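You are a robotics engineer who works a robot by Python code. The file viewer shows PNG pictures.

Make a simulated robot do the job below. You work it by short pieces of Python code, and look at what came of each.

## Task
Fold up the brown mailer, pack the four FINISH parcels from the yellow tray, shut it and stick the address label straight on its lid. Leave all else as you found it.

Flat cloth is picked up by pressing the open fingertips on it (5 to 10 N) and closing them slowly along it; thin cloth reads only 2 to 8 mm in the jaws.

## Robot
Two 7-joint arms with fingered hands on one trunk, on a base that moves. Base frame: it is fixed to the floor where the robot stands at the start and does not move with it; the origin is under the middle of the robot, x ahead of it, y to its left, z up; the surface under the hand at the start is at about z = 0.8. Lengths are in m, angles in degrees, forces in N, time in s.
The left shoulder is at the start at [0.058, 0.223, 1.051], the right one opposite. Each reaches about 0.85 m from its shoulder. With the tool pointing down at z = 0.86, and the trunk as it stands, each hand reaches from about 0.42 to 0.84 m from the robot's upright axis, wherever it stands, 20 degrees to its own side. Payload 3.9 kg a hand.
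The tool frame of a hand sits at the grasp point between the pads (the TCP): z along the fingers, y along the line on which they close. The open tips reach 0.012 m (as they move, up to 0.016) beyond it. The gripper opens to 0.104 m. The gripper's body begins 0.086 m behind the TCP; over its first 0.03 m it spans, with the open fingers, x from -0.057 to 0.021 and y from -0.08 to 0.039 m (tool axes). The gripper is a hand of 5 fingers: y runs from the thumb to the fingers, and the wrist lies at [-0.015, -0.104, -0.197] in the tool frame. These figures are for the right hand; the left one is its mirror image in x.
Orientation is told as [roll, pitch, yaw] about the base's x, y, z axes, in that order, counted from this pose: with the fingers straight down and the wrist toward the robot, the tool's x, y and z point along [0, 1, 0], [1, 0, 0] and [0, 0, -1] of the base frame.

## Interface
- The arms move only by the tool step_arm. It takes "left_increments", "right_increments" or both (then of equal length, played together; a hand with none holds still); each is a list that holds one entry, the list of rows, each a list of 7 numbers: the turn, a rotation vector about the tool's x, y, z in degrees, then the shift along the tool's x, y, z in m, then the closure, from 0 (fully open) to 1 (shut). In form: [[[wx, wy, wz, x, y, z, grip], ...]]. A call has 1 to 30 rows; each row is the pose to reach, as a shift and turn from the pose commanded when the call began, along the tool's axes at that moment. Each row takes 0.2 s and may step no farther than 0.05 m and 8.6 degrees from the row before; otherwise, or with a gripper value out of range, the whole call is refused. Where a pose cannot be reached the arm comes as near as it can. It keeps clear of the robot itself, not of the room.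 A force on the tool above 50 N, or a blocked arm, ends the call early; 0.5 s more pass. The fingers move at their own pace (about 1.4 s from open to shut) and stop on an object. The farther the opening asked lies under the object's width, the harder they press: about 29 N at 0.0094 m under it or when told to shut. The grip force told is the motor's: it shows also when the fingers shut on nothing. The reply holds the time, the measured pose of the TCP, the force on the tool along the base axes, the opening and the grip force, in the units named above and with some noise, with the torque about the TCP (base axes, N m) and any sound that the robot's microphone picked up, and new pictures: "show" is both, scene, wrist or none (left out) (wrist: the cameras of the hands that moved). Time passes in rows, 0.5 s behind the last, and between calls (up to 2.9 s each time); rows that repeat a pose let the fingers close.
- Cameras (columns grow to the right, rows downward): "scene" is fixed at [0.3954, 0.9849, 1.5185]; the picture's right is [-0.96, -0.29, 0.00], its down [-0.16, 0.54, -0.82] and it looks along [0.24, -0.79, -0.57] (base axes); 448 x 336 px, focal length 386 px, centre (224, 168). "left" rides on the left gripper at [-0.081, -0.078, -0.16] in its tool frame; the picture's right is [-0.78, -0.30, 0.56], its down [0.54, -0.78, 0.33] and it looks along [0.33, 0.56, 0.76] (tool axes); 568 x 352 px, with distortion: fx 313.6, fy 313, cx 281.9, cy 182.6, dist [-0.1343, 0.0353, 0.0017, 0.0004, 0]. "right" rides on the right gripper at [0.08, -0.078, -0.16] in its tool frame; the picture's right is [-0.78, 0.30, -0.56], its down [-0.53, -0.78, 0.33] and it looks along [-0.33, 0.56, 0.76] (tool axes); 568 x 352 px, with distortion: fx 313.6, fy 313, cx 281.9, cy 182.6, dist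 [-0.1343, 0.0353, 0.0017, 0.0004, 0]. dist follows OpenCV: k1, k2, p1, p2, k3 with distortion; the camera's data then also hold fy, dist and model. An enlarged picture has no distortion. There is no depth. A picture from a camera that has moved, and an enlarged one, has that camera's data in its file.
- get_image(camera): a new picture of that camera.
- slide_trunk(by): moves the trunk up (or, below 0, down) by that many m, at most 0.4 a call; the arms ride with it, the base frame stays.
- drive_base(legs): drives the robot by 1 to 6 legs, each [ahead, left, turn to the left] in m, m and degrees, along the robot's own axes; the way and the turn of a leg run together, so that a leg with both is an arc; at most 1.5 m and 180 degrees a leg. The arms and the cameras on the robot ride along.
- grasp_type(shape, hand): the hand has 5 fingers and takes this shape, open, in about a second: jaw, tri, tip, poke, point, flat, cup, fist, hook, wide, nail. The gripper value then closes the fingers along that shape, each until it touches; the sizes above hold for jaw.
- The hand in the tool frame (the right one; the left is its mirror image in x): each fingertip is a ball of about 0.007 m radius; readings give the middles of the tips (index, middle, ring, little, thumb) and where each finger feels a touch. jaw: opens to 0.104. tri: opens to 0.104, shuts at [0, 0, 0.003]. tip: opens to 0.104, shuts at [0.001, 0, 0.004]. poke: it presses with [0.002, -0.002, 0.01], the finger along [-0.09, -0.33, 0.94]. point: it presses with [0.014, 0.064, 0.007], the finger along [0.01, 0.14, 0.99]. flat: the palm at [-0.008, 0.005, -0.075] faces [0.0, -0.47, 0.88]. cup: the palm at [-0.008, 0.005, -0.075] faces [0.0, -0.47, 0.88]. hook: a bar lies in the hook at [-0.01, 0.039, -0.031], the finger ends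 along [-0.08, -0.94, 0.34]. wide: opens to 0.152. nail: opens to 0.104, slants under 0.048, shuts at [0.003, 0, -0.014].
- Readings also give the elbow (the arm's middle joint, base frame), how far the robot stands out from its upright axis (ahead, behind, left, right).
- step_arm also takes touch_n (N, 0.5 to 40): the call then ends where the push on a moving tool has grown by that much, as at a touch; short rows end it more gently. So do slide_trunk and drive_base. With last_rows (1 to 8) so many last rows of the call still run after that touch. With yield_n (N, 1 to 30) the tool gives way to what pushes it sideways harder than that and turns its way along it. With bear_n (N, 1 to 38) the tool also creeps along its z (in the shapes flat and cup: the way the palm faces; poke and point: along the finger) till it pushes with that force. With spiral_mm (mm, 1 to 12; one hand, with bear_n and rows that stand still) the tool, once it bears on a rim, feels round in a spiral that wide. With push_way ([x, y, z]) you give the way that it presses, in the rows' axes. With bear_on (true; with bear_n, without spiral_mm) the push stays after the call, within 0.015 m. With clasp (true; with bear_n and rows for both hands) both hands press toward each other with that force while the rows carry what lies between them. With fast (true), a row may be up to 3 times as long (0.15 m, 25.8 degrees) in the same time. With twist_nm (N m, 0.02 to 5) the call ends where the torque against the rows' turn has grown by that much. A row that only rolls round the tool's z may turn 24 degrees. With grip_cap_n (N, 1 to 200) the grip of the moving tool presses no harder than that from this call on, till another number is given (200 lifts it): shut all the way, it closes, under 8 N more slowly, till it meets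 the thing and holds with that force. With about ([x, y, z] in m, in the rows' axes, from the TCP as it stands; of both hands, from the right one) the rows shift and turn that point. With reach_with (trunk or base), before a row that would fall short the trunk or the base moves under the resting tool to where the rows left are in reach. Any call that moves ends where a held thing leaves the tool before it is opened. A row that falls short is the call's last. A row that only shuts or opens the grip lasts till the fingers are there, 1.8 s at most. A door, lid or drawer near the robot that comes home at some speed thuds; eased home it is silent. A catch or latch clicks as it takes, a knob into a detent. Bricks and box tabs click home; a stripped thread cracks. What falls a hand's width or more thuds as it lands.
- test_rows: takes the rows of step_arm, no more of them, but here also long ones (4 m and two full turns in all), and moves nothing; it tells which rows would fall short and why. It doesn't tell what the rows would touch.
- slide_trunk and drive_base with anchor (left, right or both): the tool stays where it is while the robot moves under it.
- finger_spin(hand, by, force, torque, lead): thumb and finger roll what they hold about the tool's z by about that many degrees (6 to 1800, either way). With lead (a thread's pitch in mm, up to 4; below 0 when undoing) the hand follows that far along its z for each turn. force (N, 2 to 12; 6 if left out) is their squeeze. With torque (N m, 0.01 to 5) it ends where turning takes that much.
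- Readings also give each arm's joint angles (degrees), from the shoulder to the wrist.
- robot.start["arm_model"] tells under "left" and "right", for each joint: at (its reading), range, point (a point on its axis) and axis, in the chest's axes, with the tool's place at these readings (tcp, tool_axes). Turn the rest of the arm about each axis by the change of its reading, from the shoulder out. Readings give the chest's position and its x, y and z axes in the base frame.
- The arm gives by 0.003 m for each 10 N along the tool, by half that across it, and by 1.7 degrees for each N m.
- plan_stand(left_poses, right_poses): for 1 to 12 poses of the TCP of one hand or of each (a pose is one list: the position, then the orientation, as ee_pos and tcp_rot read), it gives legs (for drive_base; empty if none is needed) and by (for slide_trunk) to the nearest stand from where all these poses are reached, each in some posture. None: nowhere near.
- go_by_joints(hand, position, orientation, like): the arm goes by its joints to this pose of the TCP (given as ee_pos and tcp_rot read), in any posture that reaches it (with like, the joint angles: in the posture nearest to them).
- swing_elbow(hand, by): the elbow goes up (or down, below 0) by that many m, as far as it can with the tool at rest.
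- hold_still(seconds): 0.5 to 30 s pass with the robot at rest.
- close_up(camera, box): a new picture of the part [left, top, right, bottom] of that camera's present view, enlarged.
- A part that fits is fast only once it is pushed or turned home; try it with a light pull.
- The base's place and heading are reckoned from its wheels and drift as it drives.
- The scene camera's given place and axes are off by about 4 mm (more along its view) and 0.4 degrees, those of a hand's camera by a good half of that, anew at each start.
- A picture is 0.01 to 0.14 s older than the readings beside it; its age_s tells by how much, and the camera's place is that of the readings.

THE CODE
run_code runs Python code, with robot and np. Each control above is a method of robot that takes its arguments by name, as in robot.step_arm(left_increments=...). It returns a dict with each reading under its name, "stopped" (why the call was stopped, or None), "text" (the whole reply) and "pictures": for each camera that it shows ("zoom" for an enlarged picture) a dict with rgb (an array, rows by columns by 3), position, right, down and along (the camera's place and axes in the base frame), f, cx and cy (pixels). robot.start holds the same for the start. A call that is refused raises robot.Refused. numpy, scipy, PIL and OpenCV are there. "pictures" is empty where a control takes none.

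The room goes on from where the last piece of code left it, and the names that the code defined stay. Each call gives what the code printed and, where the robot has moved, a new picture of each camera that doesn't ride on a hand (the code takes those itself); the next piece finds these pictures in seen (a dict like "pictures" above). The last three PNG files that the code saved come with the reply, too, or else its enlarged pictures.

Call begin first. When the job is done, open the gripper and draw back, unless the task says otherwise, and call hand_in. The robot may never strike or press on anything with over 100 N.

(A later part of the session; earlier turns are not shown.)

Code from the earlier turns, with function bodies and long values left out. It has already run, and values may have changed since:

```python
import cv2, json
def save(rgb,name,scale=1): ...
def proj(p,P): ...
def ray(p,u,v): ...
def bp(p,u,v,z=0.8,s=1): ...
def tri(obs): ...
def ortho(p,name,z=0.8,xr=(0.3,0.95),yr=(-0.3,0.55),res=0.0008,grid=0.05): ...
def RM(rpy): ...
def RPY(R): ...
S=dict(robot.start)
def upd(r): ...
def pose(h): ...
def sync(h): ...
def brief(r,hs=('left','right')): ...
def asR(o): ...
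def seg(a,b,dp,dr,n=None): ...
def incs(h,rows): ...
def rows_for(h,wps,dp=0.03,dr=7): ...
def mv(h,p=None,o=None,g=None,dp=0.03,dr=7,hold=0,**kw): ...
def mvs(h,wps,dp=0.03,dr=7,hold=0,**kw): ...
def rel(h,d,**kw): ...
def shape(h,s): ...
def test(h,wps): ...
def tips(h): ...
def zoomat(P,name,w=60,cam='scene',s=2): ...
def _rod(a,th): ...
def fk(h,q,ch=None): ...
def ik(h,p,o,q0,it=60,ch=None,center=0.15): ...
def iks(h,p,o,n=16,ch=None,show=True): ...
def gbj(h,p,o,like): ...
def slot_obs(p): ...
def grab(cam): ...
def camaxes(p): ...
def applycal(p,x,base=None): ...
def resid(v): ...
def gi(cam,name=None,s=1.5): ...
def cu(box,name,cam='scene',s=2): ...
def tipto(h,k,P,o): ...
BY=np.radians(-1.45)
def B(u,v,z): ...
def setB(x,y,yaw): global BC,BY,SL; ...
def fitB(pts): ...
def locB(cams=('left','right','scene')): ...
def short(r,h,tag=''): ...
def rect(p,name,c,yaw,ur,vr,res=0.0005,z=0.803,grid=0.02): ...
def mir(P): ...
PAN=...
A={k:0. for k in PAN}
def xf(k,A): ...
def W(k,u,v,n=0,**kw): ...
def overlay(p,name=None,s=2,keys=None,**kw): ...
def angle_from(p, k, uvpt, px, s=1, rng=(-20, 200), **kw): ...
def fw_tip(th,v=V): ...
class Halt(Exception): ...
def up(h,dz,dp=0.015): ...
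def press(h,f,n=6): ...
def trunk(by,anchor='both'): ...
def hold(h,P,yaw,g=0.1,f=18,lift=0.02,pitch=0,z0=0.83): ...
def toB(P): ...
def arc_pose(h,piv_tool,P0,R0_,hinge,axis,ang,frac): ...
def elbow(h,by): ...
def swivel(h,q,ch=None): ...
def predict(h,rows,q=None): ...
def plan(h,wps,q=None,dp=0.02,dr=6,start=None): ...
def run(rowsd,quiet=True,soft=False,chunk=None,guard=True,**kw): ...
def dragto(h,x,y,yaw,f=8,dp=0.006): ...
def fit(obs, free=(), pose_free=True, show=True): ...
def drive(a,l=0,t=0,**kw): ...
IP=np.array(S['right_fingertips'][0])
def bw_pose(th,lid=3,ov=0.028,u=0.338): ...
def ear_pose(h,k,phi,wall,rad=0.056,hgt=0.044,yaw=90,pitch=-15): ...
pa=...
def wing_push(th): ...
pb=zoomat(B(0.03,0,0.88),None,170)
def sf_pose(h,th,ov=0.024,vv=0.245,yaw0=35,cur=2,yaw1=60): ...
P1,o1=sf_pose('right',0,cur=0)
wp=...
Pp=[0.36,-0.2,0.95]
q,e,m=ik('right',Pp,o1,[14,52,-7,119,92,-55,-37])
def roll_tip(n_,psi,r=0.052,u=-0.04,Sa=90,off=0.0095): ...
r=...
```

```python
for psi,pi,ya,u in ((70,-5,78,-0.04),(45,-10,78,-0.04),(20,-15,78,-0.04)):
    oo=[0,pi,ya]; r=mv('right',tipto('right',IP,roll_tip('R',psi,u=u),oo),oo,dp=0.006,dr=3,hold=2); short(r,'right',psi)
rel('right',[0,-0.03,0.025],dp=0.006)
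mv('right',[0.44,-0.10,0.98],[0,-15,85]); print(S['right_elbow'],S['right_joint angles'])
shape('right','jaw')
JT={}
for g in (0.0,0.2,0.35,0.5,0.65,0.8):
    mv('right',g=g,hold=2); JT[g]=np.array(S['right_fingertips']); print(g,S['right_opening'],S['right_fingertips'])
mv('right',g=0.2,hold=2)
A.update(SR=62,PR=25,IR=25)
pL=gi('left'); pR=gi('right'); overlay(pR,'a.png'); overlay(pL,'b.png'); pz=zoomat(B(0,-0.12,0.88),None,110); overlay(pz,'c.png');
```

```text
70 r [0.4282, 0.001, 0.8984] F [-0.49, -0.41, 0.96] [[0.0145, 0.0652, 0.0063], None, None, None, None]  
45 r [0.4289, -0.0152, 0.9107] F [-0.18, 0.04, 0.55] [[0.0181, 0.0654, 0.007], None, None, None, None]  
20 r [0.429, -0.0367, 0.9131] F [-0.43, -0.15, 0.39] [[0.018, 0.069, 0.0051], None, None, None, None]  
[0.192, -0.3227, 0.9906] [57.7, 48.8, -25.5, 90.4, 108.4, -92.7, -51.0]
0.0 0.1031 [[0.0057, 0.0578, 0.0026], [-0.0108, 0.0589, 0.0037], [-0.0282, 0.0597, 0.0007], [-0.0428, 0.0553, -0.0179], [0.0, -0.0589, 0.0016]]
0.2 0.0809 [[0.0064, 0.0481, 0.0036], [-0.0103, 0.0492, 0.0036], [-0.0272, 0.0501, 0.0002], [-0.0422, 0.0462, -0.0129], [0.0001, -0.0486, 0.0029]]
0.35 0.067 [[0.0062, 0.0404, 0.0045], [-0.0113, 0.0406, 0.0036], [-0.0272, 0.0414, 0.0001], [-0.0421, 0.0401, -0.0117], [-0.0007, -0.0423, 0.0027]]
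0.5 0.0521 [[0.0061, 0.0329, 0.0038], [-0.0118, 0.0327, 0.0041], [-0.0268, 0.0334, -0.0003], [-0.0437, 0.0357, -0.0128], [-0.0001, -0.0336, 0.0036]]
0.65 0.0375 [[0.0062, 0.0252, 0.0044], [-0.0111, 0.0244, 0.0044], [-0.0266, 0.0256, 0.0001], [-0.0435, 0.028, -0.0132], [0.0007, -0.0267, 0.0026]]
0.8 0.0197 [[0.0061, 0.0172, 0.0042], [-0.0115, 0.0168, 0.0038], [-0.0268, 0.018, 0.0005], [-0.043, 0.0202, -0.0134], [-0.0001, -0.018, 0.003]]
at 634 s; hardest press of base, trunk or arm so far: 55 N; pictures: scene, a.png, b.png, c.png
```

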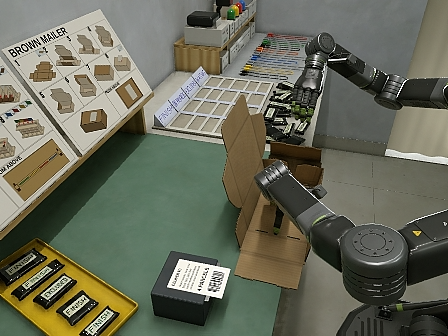

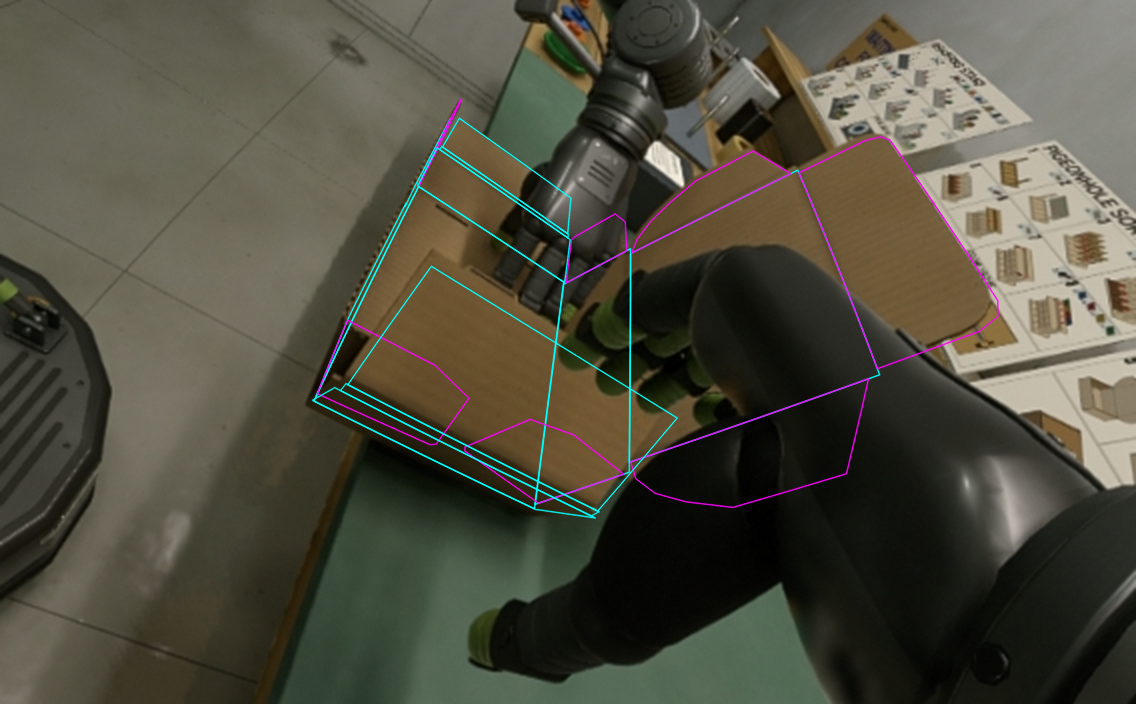

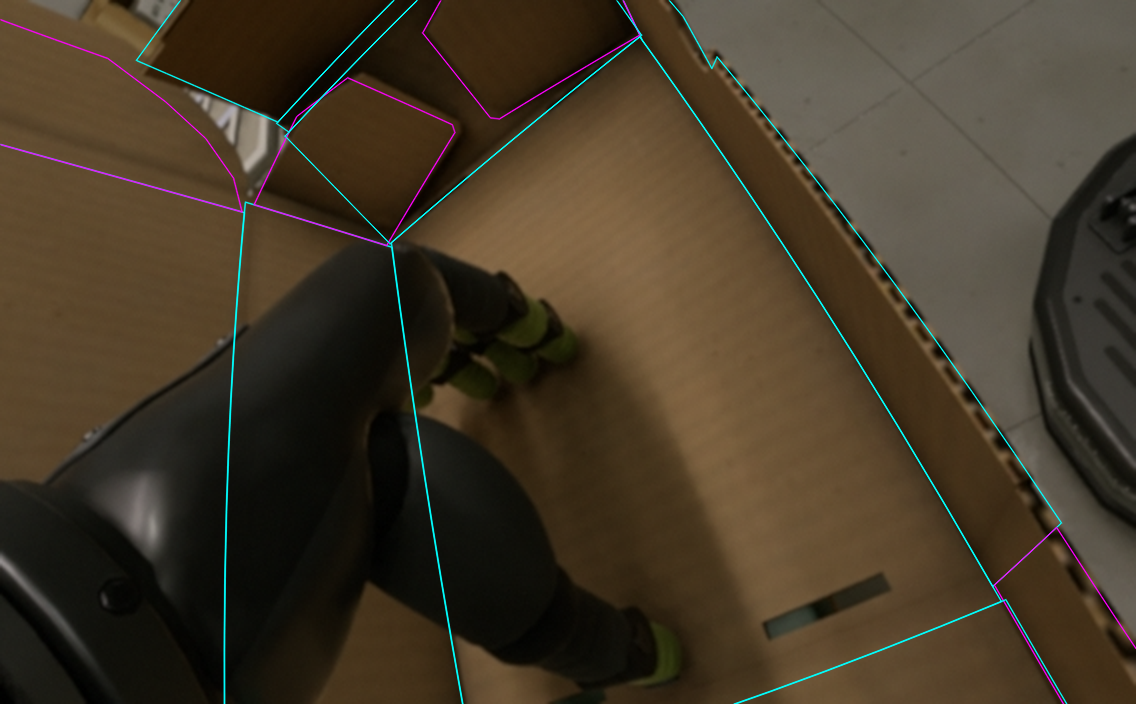

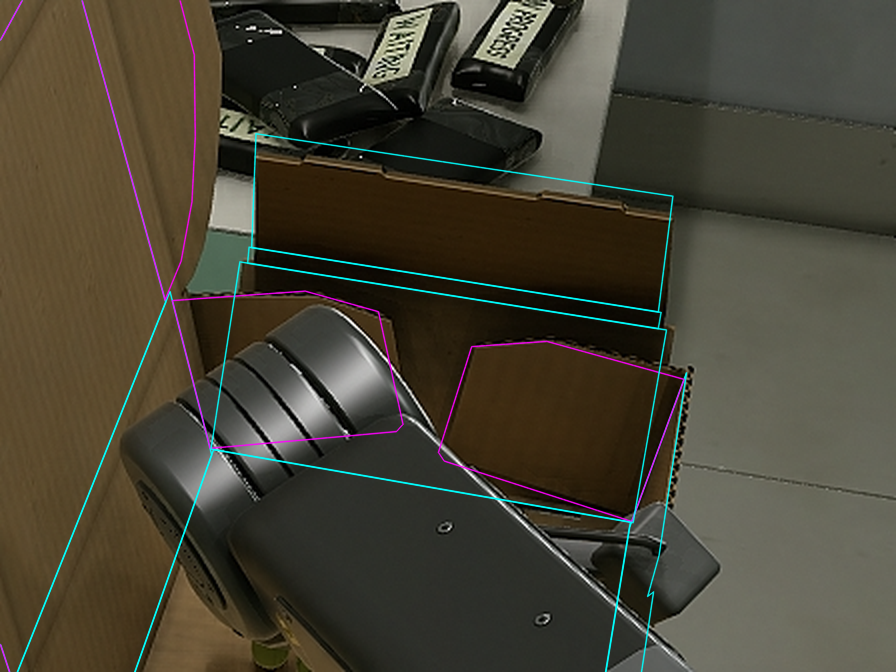

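```python
def jaw_from(h,Pf,Pt,s):
    # Pf finger tip centre, Pt thumb tip centre (same u)
    d=Pf-Pt; L=np.linalg.norm(d); pitch=-np.degrees(np.arcsin(d[2]/L)); oo=[0,pitch,-s*90+np.degrees(BY)]
    g=(0.1178-L)/0.1035
    return (Pf+Pt)/2-RM(oo)@np.array([0,0,0.0035]),oo,float(np.clip(g,0,1))
def roll_pose(h,psi,u=-0.012,sq=0.0):
    n_='L' if h=='left' else 'R'; s=1 if n_=='L' else -1
    Sa=np.interp(psi,[25,50],[72,90]); rel_=psi+(90-Sa)
    Pf=roll_tip(n_,rel_,r=np.interp(psi,[100,180],[0.052,0.048]),u=u,Sa=Sa)
    if psi<70:
        pit=np.radians(np.interp(psi,[25,70],[35,32])); Pt=Pf+0.078*(np.cos(pit)*(B(0,s,0)-B(0,0,0))-np.sin(pit)*np.array([0,0,1.]))
    else:
        Pt=B(u,s*(0.1335-sq),np.interp(psi,[70,90,110,130,150,180],[0.863,0.858,0.853,0.848,0.840,0.831]))
    return jaw_from(h,Pf,Pt,s)
for psi in (25,45,60,70,90,110,130,150,165,180):
    P,oo,g=roll_pose('right',psi); print(psi,toB(P),np.round(oo,1),round(g,2))
P,oo,g=roll_pose('right',25)
plan('right',[(P+[0,-0.02,0.015],oo,g)]+[roll_pose('right',a) for a in range(25,181,10)])
```

```text
25 [-0.012  -0.1662  0.9096] [  0. -35.  90.] 0.38
45 [-0.012  -0.13    0.9057] [  0.  -33.7  90. ] 0.38
60 [-0.012  -0.1144  0.8967] [  0.  -32.7  90. ] 0.38
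70 [-0.012  -0.1058  0.8878] [  0.  -36.4  90. ] 0.42
90 [-0.012  -0.1015  0.8767] [  0.  -24.8  90. ] 0.43
110 [-0.012  -0.1007  0.8648] [  0. -14.  90.] 0.47
130 [-0.012  -0.1032  0.8536] [ 0. -4. 90.] 0.55
150 [-0.012  -0.1085  0.8426] [ 0.   2.1 90. ] 0.66
165 [-0.012  -0.1137  0.8366] [ 0.   6.9 90. ] 0.76
180 [-0.012  -0.1197  0.8322] [ 0.   9.6 90. ] 0.88
plan right err 0.0000 margin 26 at 0/21 [55, 48, -26, 90, 111, -89, -54] elbow zmin 0.909 wrist zmin 0.992 end q [67, 35, -60, 91, 85, -81, -42] elbow [ 0.25 -0.26  0.99]
at 634 s; hardest press of base, trunk or arm so far: 55 N; pictures: none, as the robot has not moved
```

```python
def snd(r): return [l for l in r['text'].split('\n') if any(w in l.lower() for w in('sound','click','heard','thud','crack'))]
mv('right',P+[0,-0.02,0.015],oo,g,dp=0.012,grip_cap_n=25)
for psi in (25,35,45,60,70,80,90,100,110,120,130):
    r=mv('right',*roll_pose('right',psi),dp=0.005,dr=3,hold=2); short(r,'right',psi); print('    L',r['left_mean force'],S['right_opening'],S['right_grasp_force'],snd(r))
    if np.linalg.norm(r['right_mean force'])>12: break
A.update(SR=89,PR=psi/2,IR=psi/2)
overlay(gi('right'),'a.png'); overlay(gi('left'),'b.png'); zoomat(B(0,-0.12,0.88),'c.png',110);
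```

```text
25 r [0.4549, -0.0246, 0.9082] F [0.06, -0.03, -0.04] None  
    L [-1.17, 1.06, 21.96] 0.0628 0.0 []
35 r [0.4563, -0.0061, 0.9066] F [0.0, -0.14, 0.06] None  
    L [-0.86, 0.83, 22.47] 0.0626 0.0 []
45 r [0.4555, 0.0112, 0.9034] F [-0.09, -0.29, 0.17] [None, [-0.0085, 0.0382, 0.0123], None, None, None]  
    L [-0.97, 0.9, 22.09] 0.0629 0.1 []
60 r [0.4553, 0.0274, 0.8954] F [0.18, -0.33, 0.64] [None, [-0.0099, 0.0389, 0.0119], None, None, None]  
    L [-0.58, 0.8, 22.16] 0.0632 0.0 []
70 r [0.4558, 0.0336, 0.8874] F [0.02, -3.31, 3.09] [None, [-0.0124, 0.0371, 0.0129], None, None, [0.0006, -0.0347, 0.0073]]  
    L [-1.06, 1.63, 22.1] 0.063 3.7 []
80 r [0.4555, 0.0366, 0.8818] F [-0.46, -3.61, 2.5] [None, [-0.0119, 0.0356, 0.0125], None, None, [-0.0005, -0.0339, 0.007]]  
    L [-0.77, 1.65, 22.03] 0.0621 5.0 []
90 r [0.4547, 0.0387, 0.8762] F [-0.39, -3.57, 4.23] [None, [-0.0095, 0.0349, 0.0127], None, None, [0.0002, -0.0312, 0.006]]  
    L [-0.89, 0.96, 21.75] 0.0553 0.9 []
100 r [0.4575, 0.0398, 0.8741] F [-0.5, -3.76, 8.29] [None, [-0.0086, 0.0371, 0.012], None, None, [-0.0001, -0.0333, 0.0055]]  
    L [0.0, 1.64, 21.78] 0.0617 2.4 []
110 r [0.4567, 0.0374, 0.8714] F [0.09, -5.92, 12.86] [[0.009, 0.0355, 0.0108], [-0.0099, 0.0346, 0.012], None, None, [-0.0003, -0.0319, 0.0044]]  
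    L [-0.09, 1.64, 21.27] 0.0576 4.1 []
at 648 s; hardest press of base, trunk or arm so far: 55 N; pictures: scene, a.png, b.png, c.png
```

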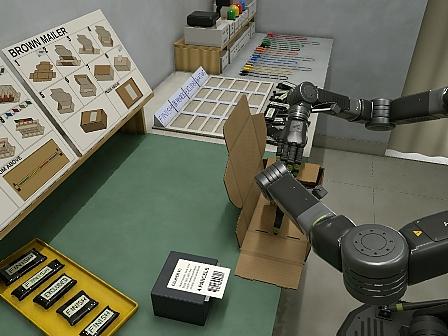

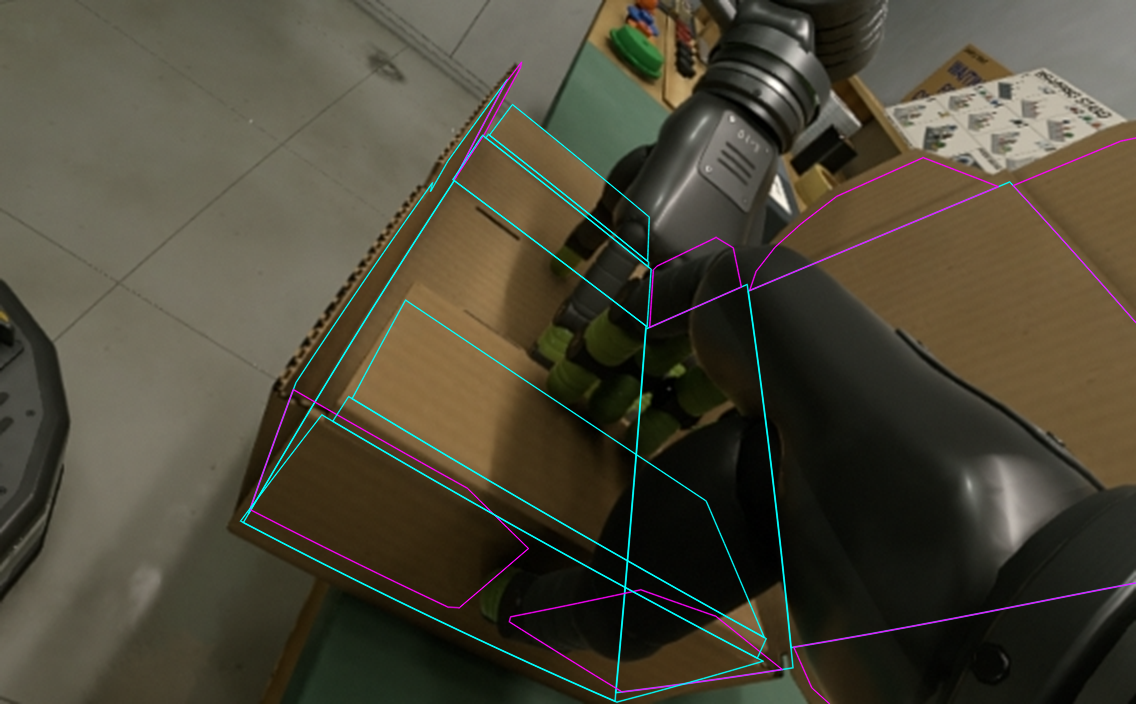

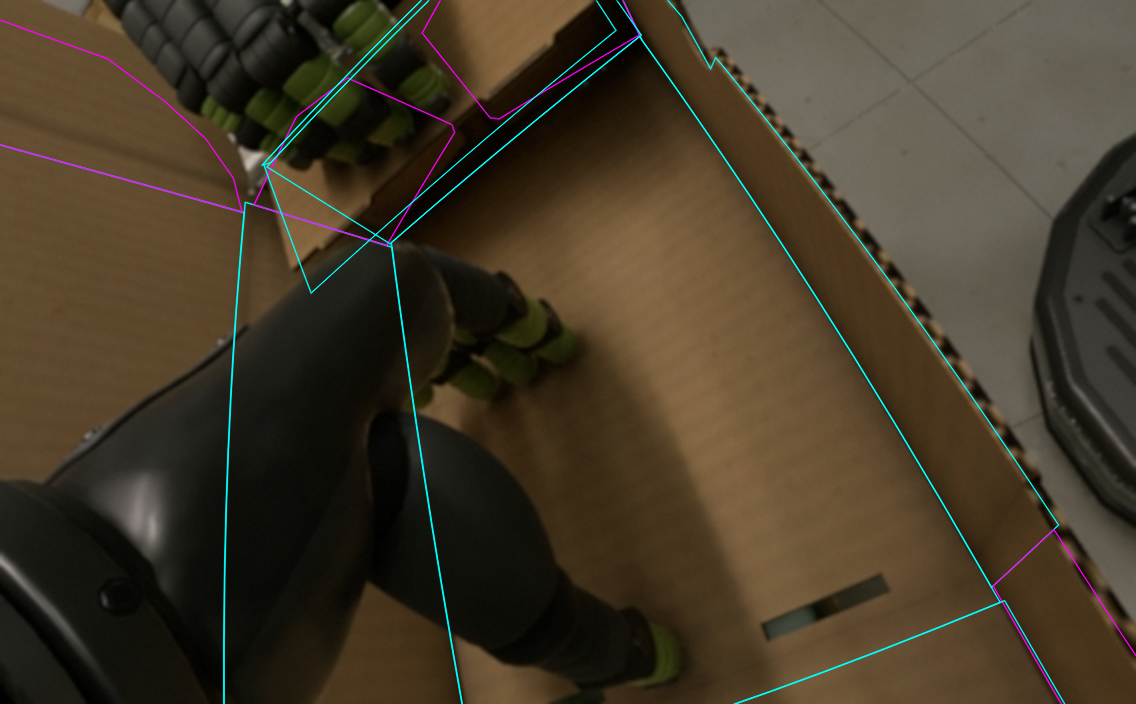

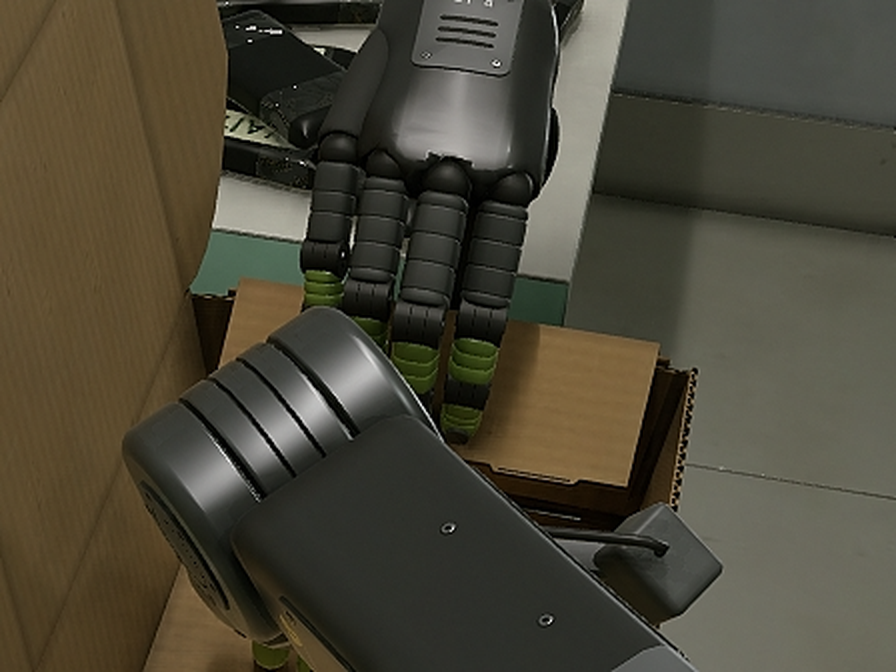

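```python
for psi,sq in ((108,-0.003),(110,-0.004),(120,-0.004)):
    r=mv('right',*roll_pose('right',psi,sq=sq),dp=0.005,dr=3,hold=3); short(r,'right',psi); print('    L',r['left_mean force'],S['right_opening'],S['right_grasp_force'],snd(r),r['right_torque'])
    if np.linalg.norm(r['right_mean force'])>14: break
zoomat(B(0.02,-0.11,0.85),'a.png',240,'left'); zoomat(B(-0.06,-0.12,0.87),'b.png',200,'right'); zoomat(B(0,-0.12,0.87),'c.png',75);
```

```text
108 r [0.4566, 0.0371, 0.8712] F [0.73, -2.71, 10.8] [None, [-0.009, 0.0354, 0.0112], None, None, [0.0001, -0.0322, 0.0047]]  
    L [-0.26, 0.33, 21.48] 0.0607 0.0 [] [0.35, -0.14, -0.05]
110 r [0.4556, 0.0372, 0.8709] F [0.16, -3.74, 12.98] [None, [-0.0093, 0.0367, 0.0133], None, None, [-0.0001, -0.0313, 0.0053]]  
    L [-0.05, 0.93, 20.91] 0.0601 0.0 [] [0.51, -0.13, -0.05]
120 r [0.4557, 0.038, 0.8713] F [0.69, -3.03, 20.61] [[0.0087, 0.0356, 0.0108], [-0.0097, 0.0347, 0.0106], [-0.0313, 0.0288, 0.0077], None, [0.0, -0.0322, 0.0053]]  
    L [0.68, 0.69, 20.57] 0.0572 3.6 [] [0.8, -0.09, 0.03]
at 652 s; hardest press of base, trunk or arm so far: 55 N; pictures: scene, a.png, b.png, c.png
```

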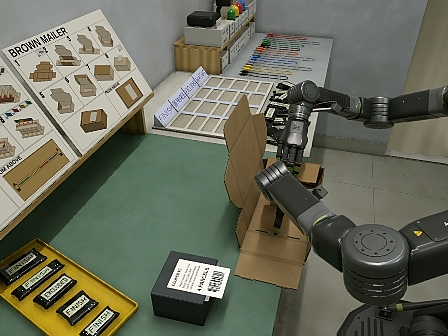

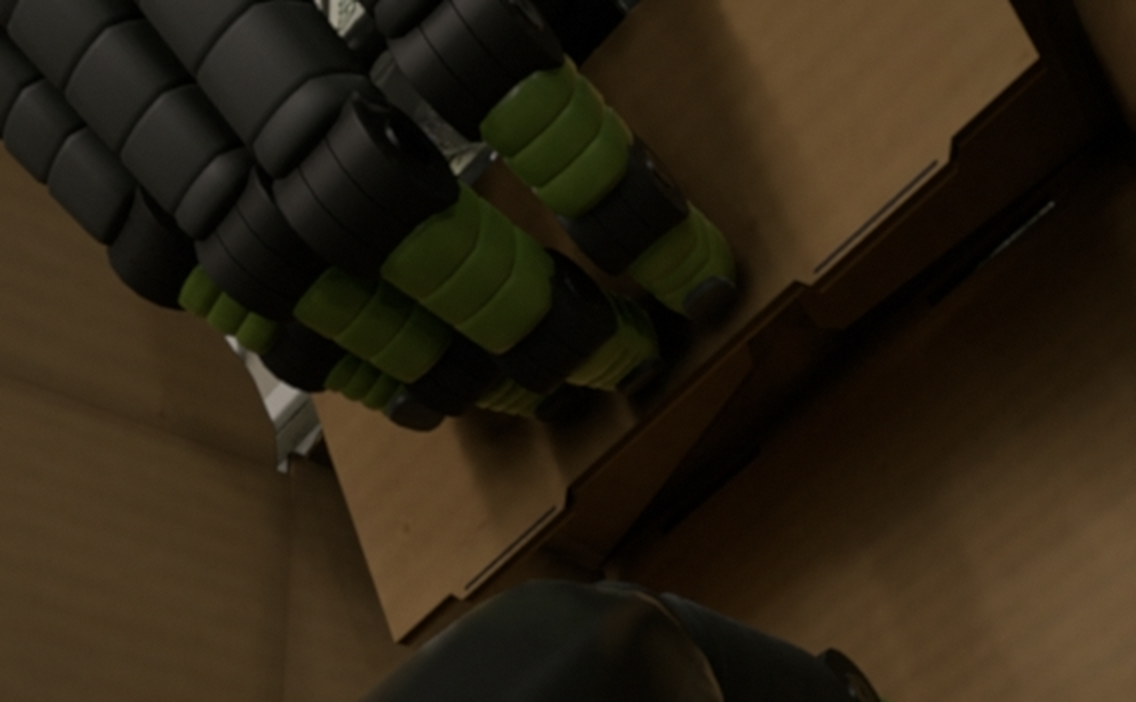

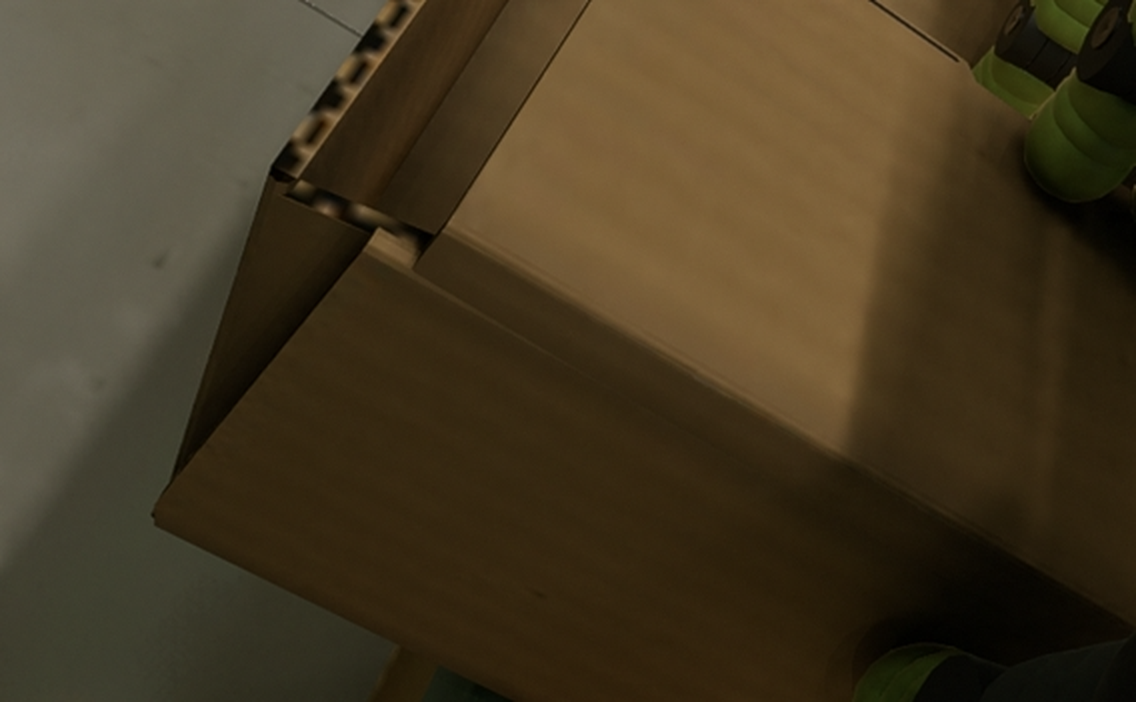

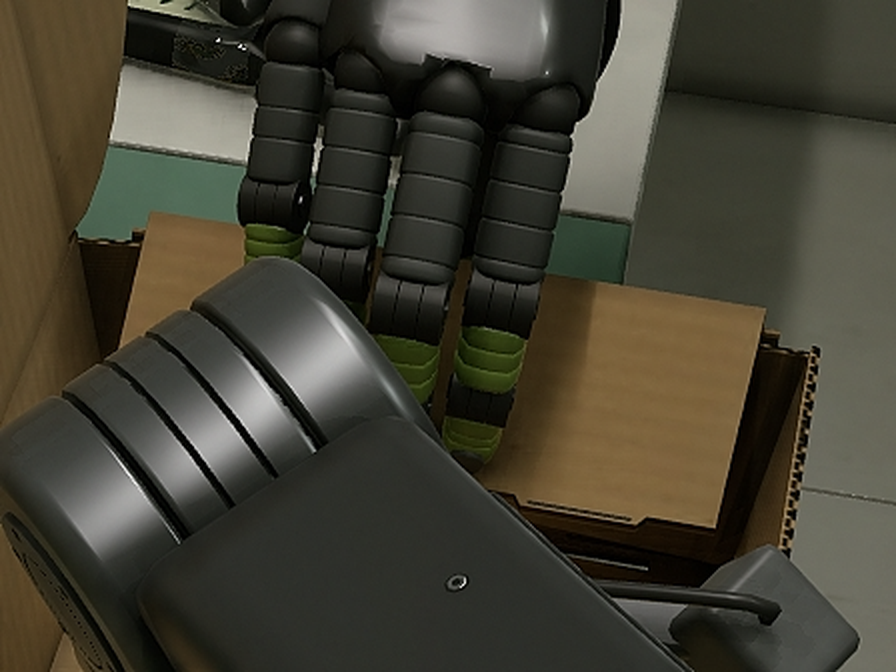

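```python
for psi in (100,85,70,50,30):
    r=mv('right',*roll_pose('right',psi,sq=-0.003),dp=0.006,dr=3,hold=2,soft=True); short(r,'right',psi)
rel('right',[0,-0.03,0.03],dp=0.008,soft=True)
mv('right',[0.42,-0.09,0.98],[0,-15,75],0.0)
shape('right','point')
A.update(SR=68,PR=10,IR=45)
pL=gi('left'); pR=gi('right'); overlay(pR,'a.png'); overlay(pL,'b.png'); pz=zoomat(B(0,-0.12,0.88),'c.png',110);
```

```text
100 r [0.4562, 0.038, 0.8689] F [0.5, -1.65, 0.33] [[0.0062, 0.0314, 0.0098], None, None, None, [0.0001, -0.0307, 0.0054]]  
85 r [0.4559, 0.0375, 0.8778] F [0.0, -1.19, 0.18] [None, None, None, None, [0.0002, -0.0351, 0.0059]]  
70 r [0.4557, 0.034, 0.8857] F [0.27, -1.46, -0.67] [None, None, None, None, [-0.0011, -0.0358, 0.0065]]  
50 r [0.4548, 0.0198, 0.9014] F [0.12, -0.43, 0.47] [None, None, None, None, [-0.0002, -0.0346, 0.0084]]  
30 r [0.4551, -0.0155, 0.9077] F [-0.34, -0.09, -0.27] None
at 665 s; hardest press of base, trunk or arm so far: 55 N; pictures: scene, a.png, b.png, c.png
```

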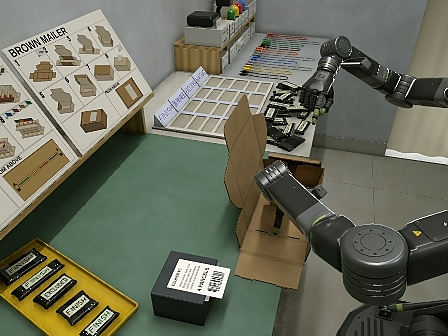

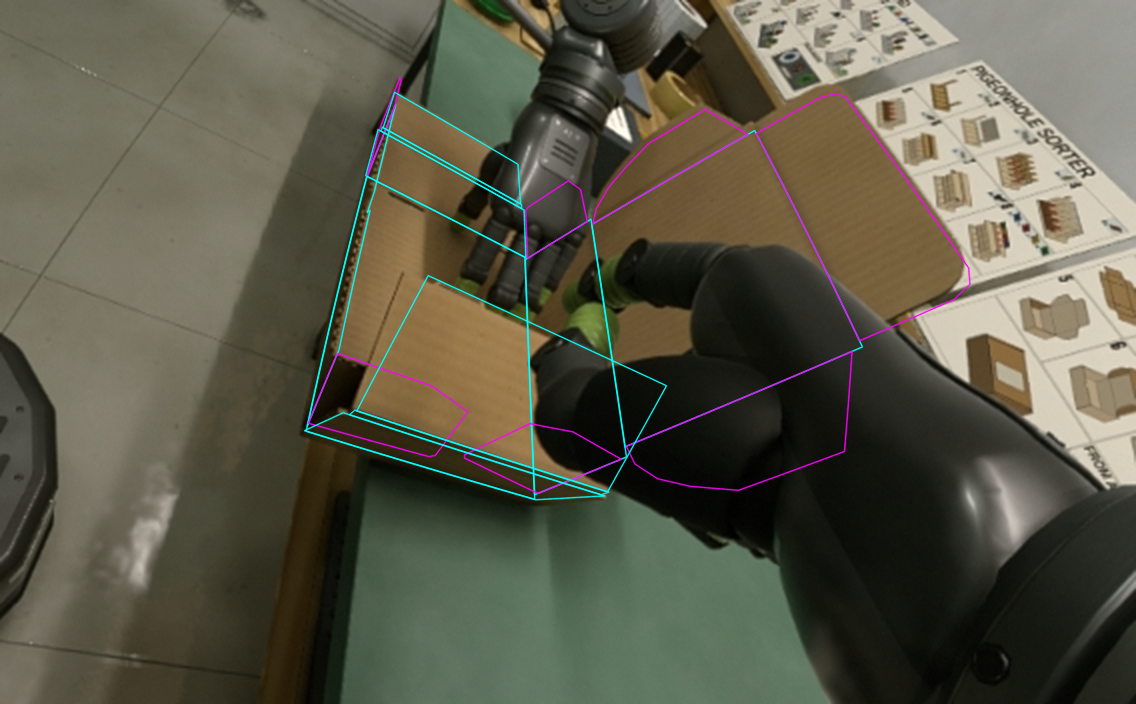

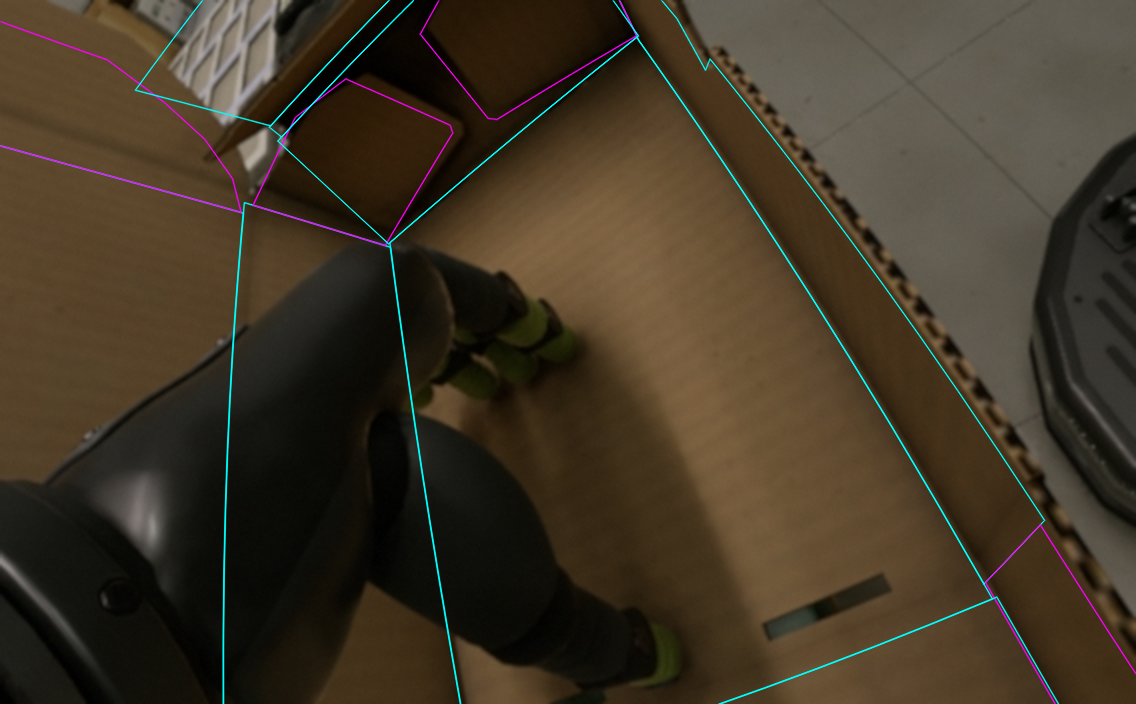

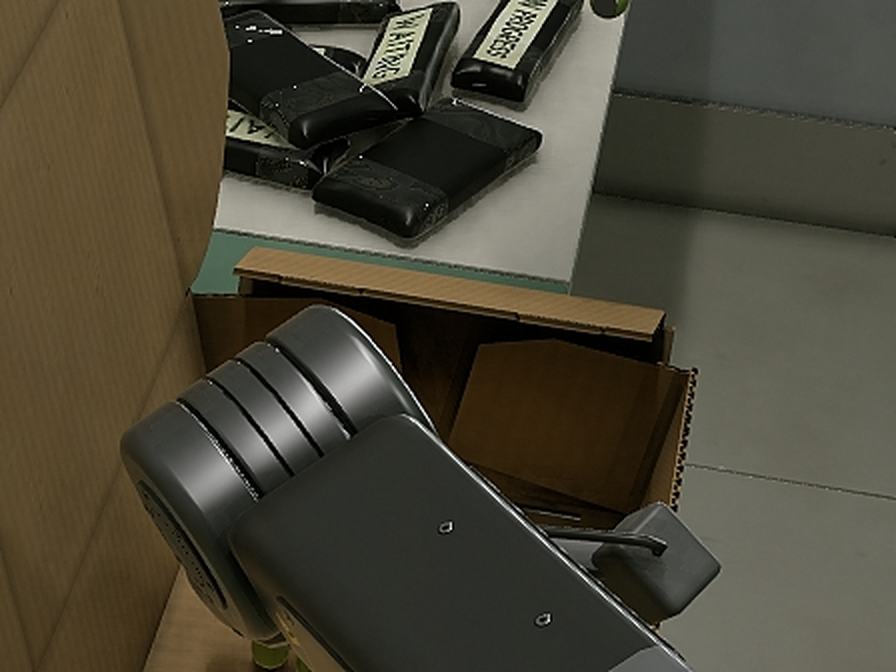

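```python
A.update(SR=68,PR=35,IR=55,F=80)
o=[0,-15,45]
def f_push(th,v=-0.07,h='right'): 
    oo=[0,-15,45 if h=='right' else -45]
    return tipto(h,IP*[1 if h=='right' else -1,1,1],W('F',-0.079-0.058,v,-0.0095,F=th),oo),oo
P,_=f_push(60)
plan('right',[(P+[-0.01,0,0.06],o),(P,o),f_push(95)])
mvs('right',[(P+[-0.01,0,0.06],o),(P,o)],dp=0.015)
for th in (80,88,93,97,101):
    r=mv('right',*f_push(th),dp=0.004,hold=3); short(r,'right',th)
    if np.linalg.norm(r['right_mean force'])>3.5: break
pa=gi('left'); overlay(pa,'a.png',F=90)
for th in (88,80,65):
    r=mv('right',*f_push(th),dp=0.004,hold=2); short(r,'right',th)
pb=gi('left'); overlay(pb,'b.png',F=90)
```

```text
plan right err 0.0385 margin 0 at 7/15 [29, 63, -30, 144, 58, -58, 18] elbow zmin 0.939 wrist zmin 0.992 end q [27, 57, -38, 137, 45, -54, 18] elbow [ 0.09 -0.35  0.94]
GUARD right err 0.0386 margin 0 elbow z 2.000 [ 29.  63. -31. 144.  56. -58.  20.]
Traceback (most recent call last):
  File "code82", line 9, in <module>
    mvs('right',[(P+[-0.01,0,0.06],o),(P,o)],dp=0.015)
    ~~~^^^^^^^^^^^^^^^^^^^^^^^^^^^^^^^^^^^^^^^^^^^^^^^
  File "code6", line 50, in mvs
    return run({h:rows},**kw)
  File "code45", line 26, in run
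    i=int(np.argmin([x[2] for x in o])); print('GUARD',h,'err %.4f margin %.0f elbow z %.3f'%(e,m,ez),o[i][0].round()); raise Halt()
                                                                                                                        ^^^^^^^^^^^^
Halt
at 665 s; hardest press of base, trunk or arm so far: 55 N; pictures: none, as the robot has not moved
```

```python
def f_push(th,v=-0.085,h='right'): 
    oo=[0,-10,72 if h=='right' else -72]
    return tipto(h,IP*[1 if h=='right' else -1,1,1],W('F',-0.079-0.058,v,-0.0095,F=th),oo),oo
P,o=f_push(62)
plan('right',[(P+[-0.005,0,0.08],o),(P,o),f_push(95)])
mvs('right',[(P+[-0.005,0,0.08],o),(P,o)],dp=0.015)
for th in (80,88,93,97,101):
    r=mv('right',*f_push(th),dp=0.004,hold=3); short(r,'right',th)
    if np.linalg.norm(r['right_mean force'])>3.5: break
pa=gi('left'); overlay(pa,'a.png',F=90)
for th in (88,80,65):
    r=mv('right',*f_push(th),dp=0.004,hold=2); short(r,'right',th)
pb=gi('left'); overlay(pb,'b.png',F=90);
```

```text
plan right err 0.0000 margin 16 at 6/14 [44, 60, -33, 128, 91, -67, -19] elbow zmin 0.959 wrist zmin 1.012 end q [40, 55, -39, 118, 87, -62, -29] elbow [ 0.13 -0.35  0.96]
80 r [0.3612, -0.0094, 0.8406] F [-4.77, -0.22, -1.78] [None, None, [-0.0358, 0.0204, -0.0388], None, None]  
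88 r [0.3683, -0.0118, 0.8436] F [-5.32, -0.41, -1.57] [None, None, [-0.0359, 0.0205, -0.0384], None, None]  
80 r [0.361, -0.0111, 0.8429] F [-0.17, -0.04, -0.14] None  
65 r [0.3483, -0.0113, 0.8351] F [-0.36, 0.36, -0.05] None
at 674 s; hardest press of base, trunk or arm so far: 55 N; pictures: scene, a.png, b.png
```

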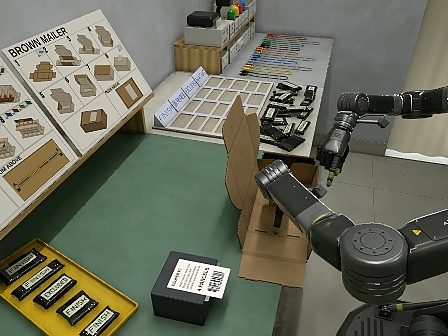

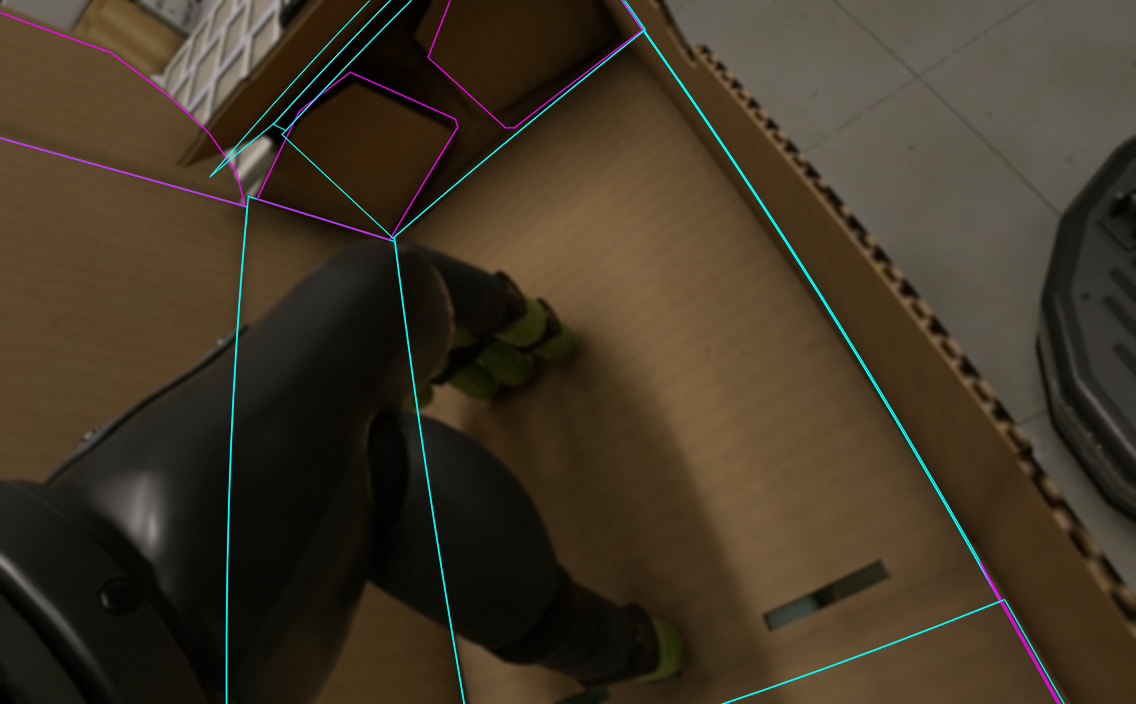

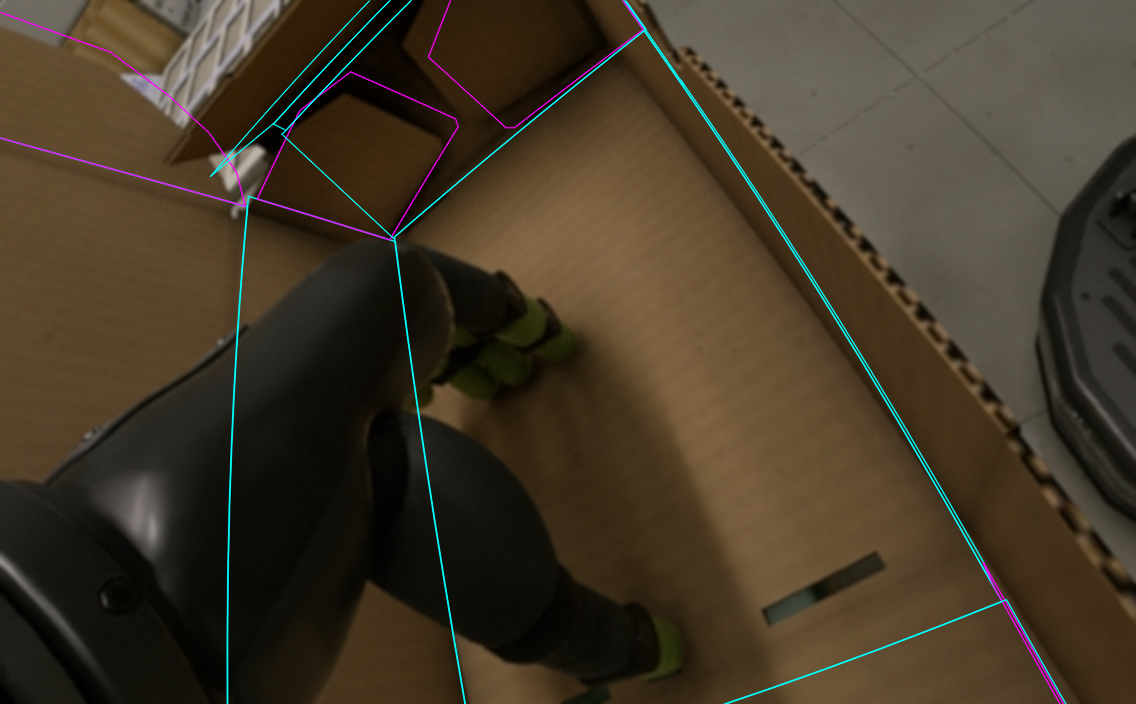

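```python
MCP=np.array([[0.009,0.024,-0.078],[-0.010,0.027,-0.081],[-0.028,0.023,-0.083],[-0.046,0.013,-0.089],[0.002,-0.040,-0.100]])
FL=[(0.043,0.027,0.021),(0.047,0.030,0.022),(0.044,0.028,0.021),(0.038,0.024,0.02),(0.050,0.032,0.024)]
def chain(i,tip,cpl=0.8,out=None):
    m=MCP[i]; d=tip-m; D=np.linalg.norm(d); e=d/D; L=np.array(FL[i])
    if i<4: o=np.cross(e,[1.,0,0])
    else: o=np.array(out if out is not None else [0.25,-1,0.]); o=o-e*(o@e)
    o/=np.linalg.norm(o)
    def ends(b): a=np.array([0,b,b*(1+cpl)]); return np.cumsum(np.c_[L*np.cos(a),-L*np.sin(a)],0)
    if D>=L.sum(): P=np.c_[np.cumsum(L)/L.sum()*D,np.zeros(3)]
    else:
        lo,hi=0,2.0
        for _ in range(20):
            b=(lo+hi)/2
            if np.linalg.norm(ends(b)[-1])>D: lo=b
            else: hi=b
        P=ends(b); a=-np.arctan2(P[-1,1],P[-1,0]); P=P@np.array([[np.cos(a),np.sin(a)],[-np.sin(a),np.cos(a)]])
    return [m]+[m+p[0]*e+p[1]*o for p in P]
def handmodel(h,T):
    mx=np.array([-1 if h=='left' else 1,1,1]); T=np.array(T)*mx; out=[]; nm=['idx','mid','rng','lit','thb']
    def cap(a,b,r0,r1,name,n=4):
        for t in np.linspace(0,1,n): out.append((np.array(a)*(1-t)+np.array(b)*t,r0*(1-t)+r1*t,name))
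    for i in range(5):
        c=chain(i,T[i],0.8 if i<4 else 1.5,out=[0.6,-1,0.3] if (i==4 and T[4][1]>0.01) else None)
        rs=(0.0105,0.0095,0.009,0.0078) if i<4 else (0.016,0.013,0.0095,0.008)
        for j in range(3): cap(c[j],c[j+1],rs[j],rs[j+1],nm[i]+str(j),5)
        if i<4: cap(MCP[i]+[0,-0.008,-0.005],[-0.015+(MCP[i][0]+0.018)*0.7,-0.045,-0.122],0.014,0.018,'palm',6)
    cap([-0.015,-0.055,-0.132],[-0.015,-0.09,-0.178],0.033,0.035,'wrist'); out.append((np.array([-0.015,-0.104,-0.197]),0.052,'wrist'))
    cap([0.01,-0.075,-0.155],[0.08,-0.082,-0.165],0.007,0.007,'bracket',6); out.append((np.array([0.084,-0.085,-0.17]),0.022,'cam'))
    return np.array([o[0] for o in out])*mx,np.array([o[1] for o in out]),[o[2] for o in out]
PT=np.array([[0.0141,0.0659,-0.001],[-0.0097,-0.0076,-0.0527],[-0.0252,-0.0099,-0.0593],[-0.0372,-0.0107,-0.0625],[0.018,0.0331,-0.0265]])
def jawtips(g):
    ks=[0,0.2,0.35,0.5,0.65,0.8,1.0]; Ts=np.array([JT[k] for k in ks[:-1]]+[np.array([[0.006,0.007,0.004],[-0.011,0.007,0.004],[-0.027,0.008,0],[-0.042,0.01,-0.012],[0,-0.008,0.003]])])
    return np.array([[np.interp(g,ks,Ts[:,i,j]) for j in range(3)] for i in range(5)])
def tipsfor(h,g=None):
    sh=S[h+'_shape']; mx=[-1 if h=='left' else 1,1,1]
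    if sh=='jaw' and g is not None: return jawtips(g)*mx
    if sh=='point': return PT*mx
    return np.array(S[h+'_fingertips'])
def pdist(P,k,A_):
    R,t=xf(k,A_); q=(P-t)@R; poly=np.array(PAN[k][3],np.float32)*1000
    d2=np.array([max(0,-cv2.pointPolygonTest(poly,(float(x*1000),float(y*1000)),True))/1000 for x,y in q[:,:2]])
    return np.hypot(d2,np.maximum(0,np.abs(q[:,2])-0.0015))
def boxd(P,lo,hi): return np.linalg.norm(np.maximum(0,np.maximum(np.array(lo)-P,P-np.array(hi))),axis=1)
OBST={'table':([0.425,-2,0.76],[1.3,2,0.80]),'parcels':([0.44,-0.7,0.8],[0.64,-0.13,0.85]),'disp':([0.565,0.435,0.8],[0.70,0.555,0.88]),'label':([0.53,0.45,0.87],[0.6,0.54,0.885])}
def clear(h,P,o,g=None,thr=0.006,T=None,tag='',**kw):
    C,r,nm=handmodel(h,tipsfor(h,g) if T is None else T); X=np.array(P)+C@asR(o).T; A_={**A,**kw}; res={}
    ds={k:pdist(X,k,A_)-r for k in PAN}; ds.update({k:boxd(X,*v)-r for k,v in OBST.items()})
    oh='left' if h=='right' else 'right'; C2,r2,_=handmodel(oh,S[oh+'_fingertips']); p2,R2=pose(oh); X2=p2+C2@R2.T
    ds['other']=(np.linalg.norm(X[:,None]-X2[None],axis=2)-r2[None]).min(1)-r
    for k,d in ds.items():
        for i in np.where(d<thr)[0]: res[(nm[i],k)]=min(res.get((nm[i],k),1),d[i])
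    print(tag,', '.join('%s-%s %.0f'%(a,b,d*1000) for (a,b),d in sorted(res.items(),key=lambda x:x[1])[:9]) or 'clear'); return res
def drawhand(im,p,h,s=2):
    C,r,nm=handmodel(h,S[h+'_fingertips']); P,R=pose(h); X=P+C@R.T; uv=(proj(p,X)+.5)*s-.5; z=(X-p['position'])@p['along']
    for q,rr,zz in zip(uv,r,z):
        if zz>0.04 and np.abs(q).max()<3000: cv2.circle(im,(int(q[0]),int(q[1])),int(rr/zz*p['f']*s),(255,255,0),1,cv2.LINE_AA)
    return im
pz=zoomat(pose('right')[0]+[0,-0.03,0.07],None,130); save(drawhand(overlay(pz,keys=['base']),pz,'right'),'a.png')
pR=gi('right'); save(drawhand(overlay(pR),pR,'left'),'b.png')
```

```text
at 674 s; hardest press of base, trunk or arm so far: 55 N; pictures: a.png, b.png
```

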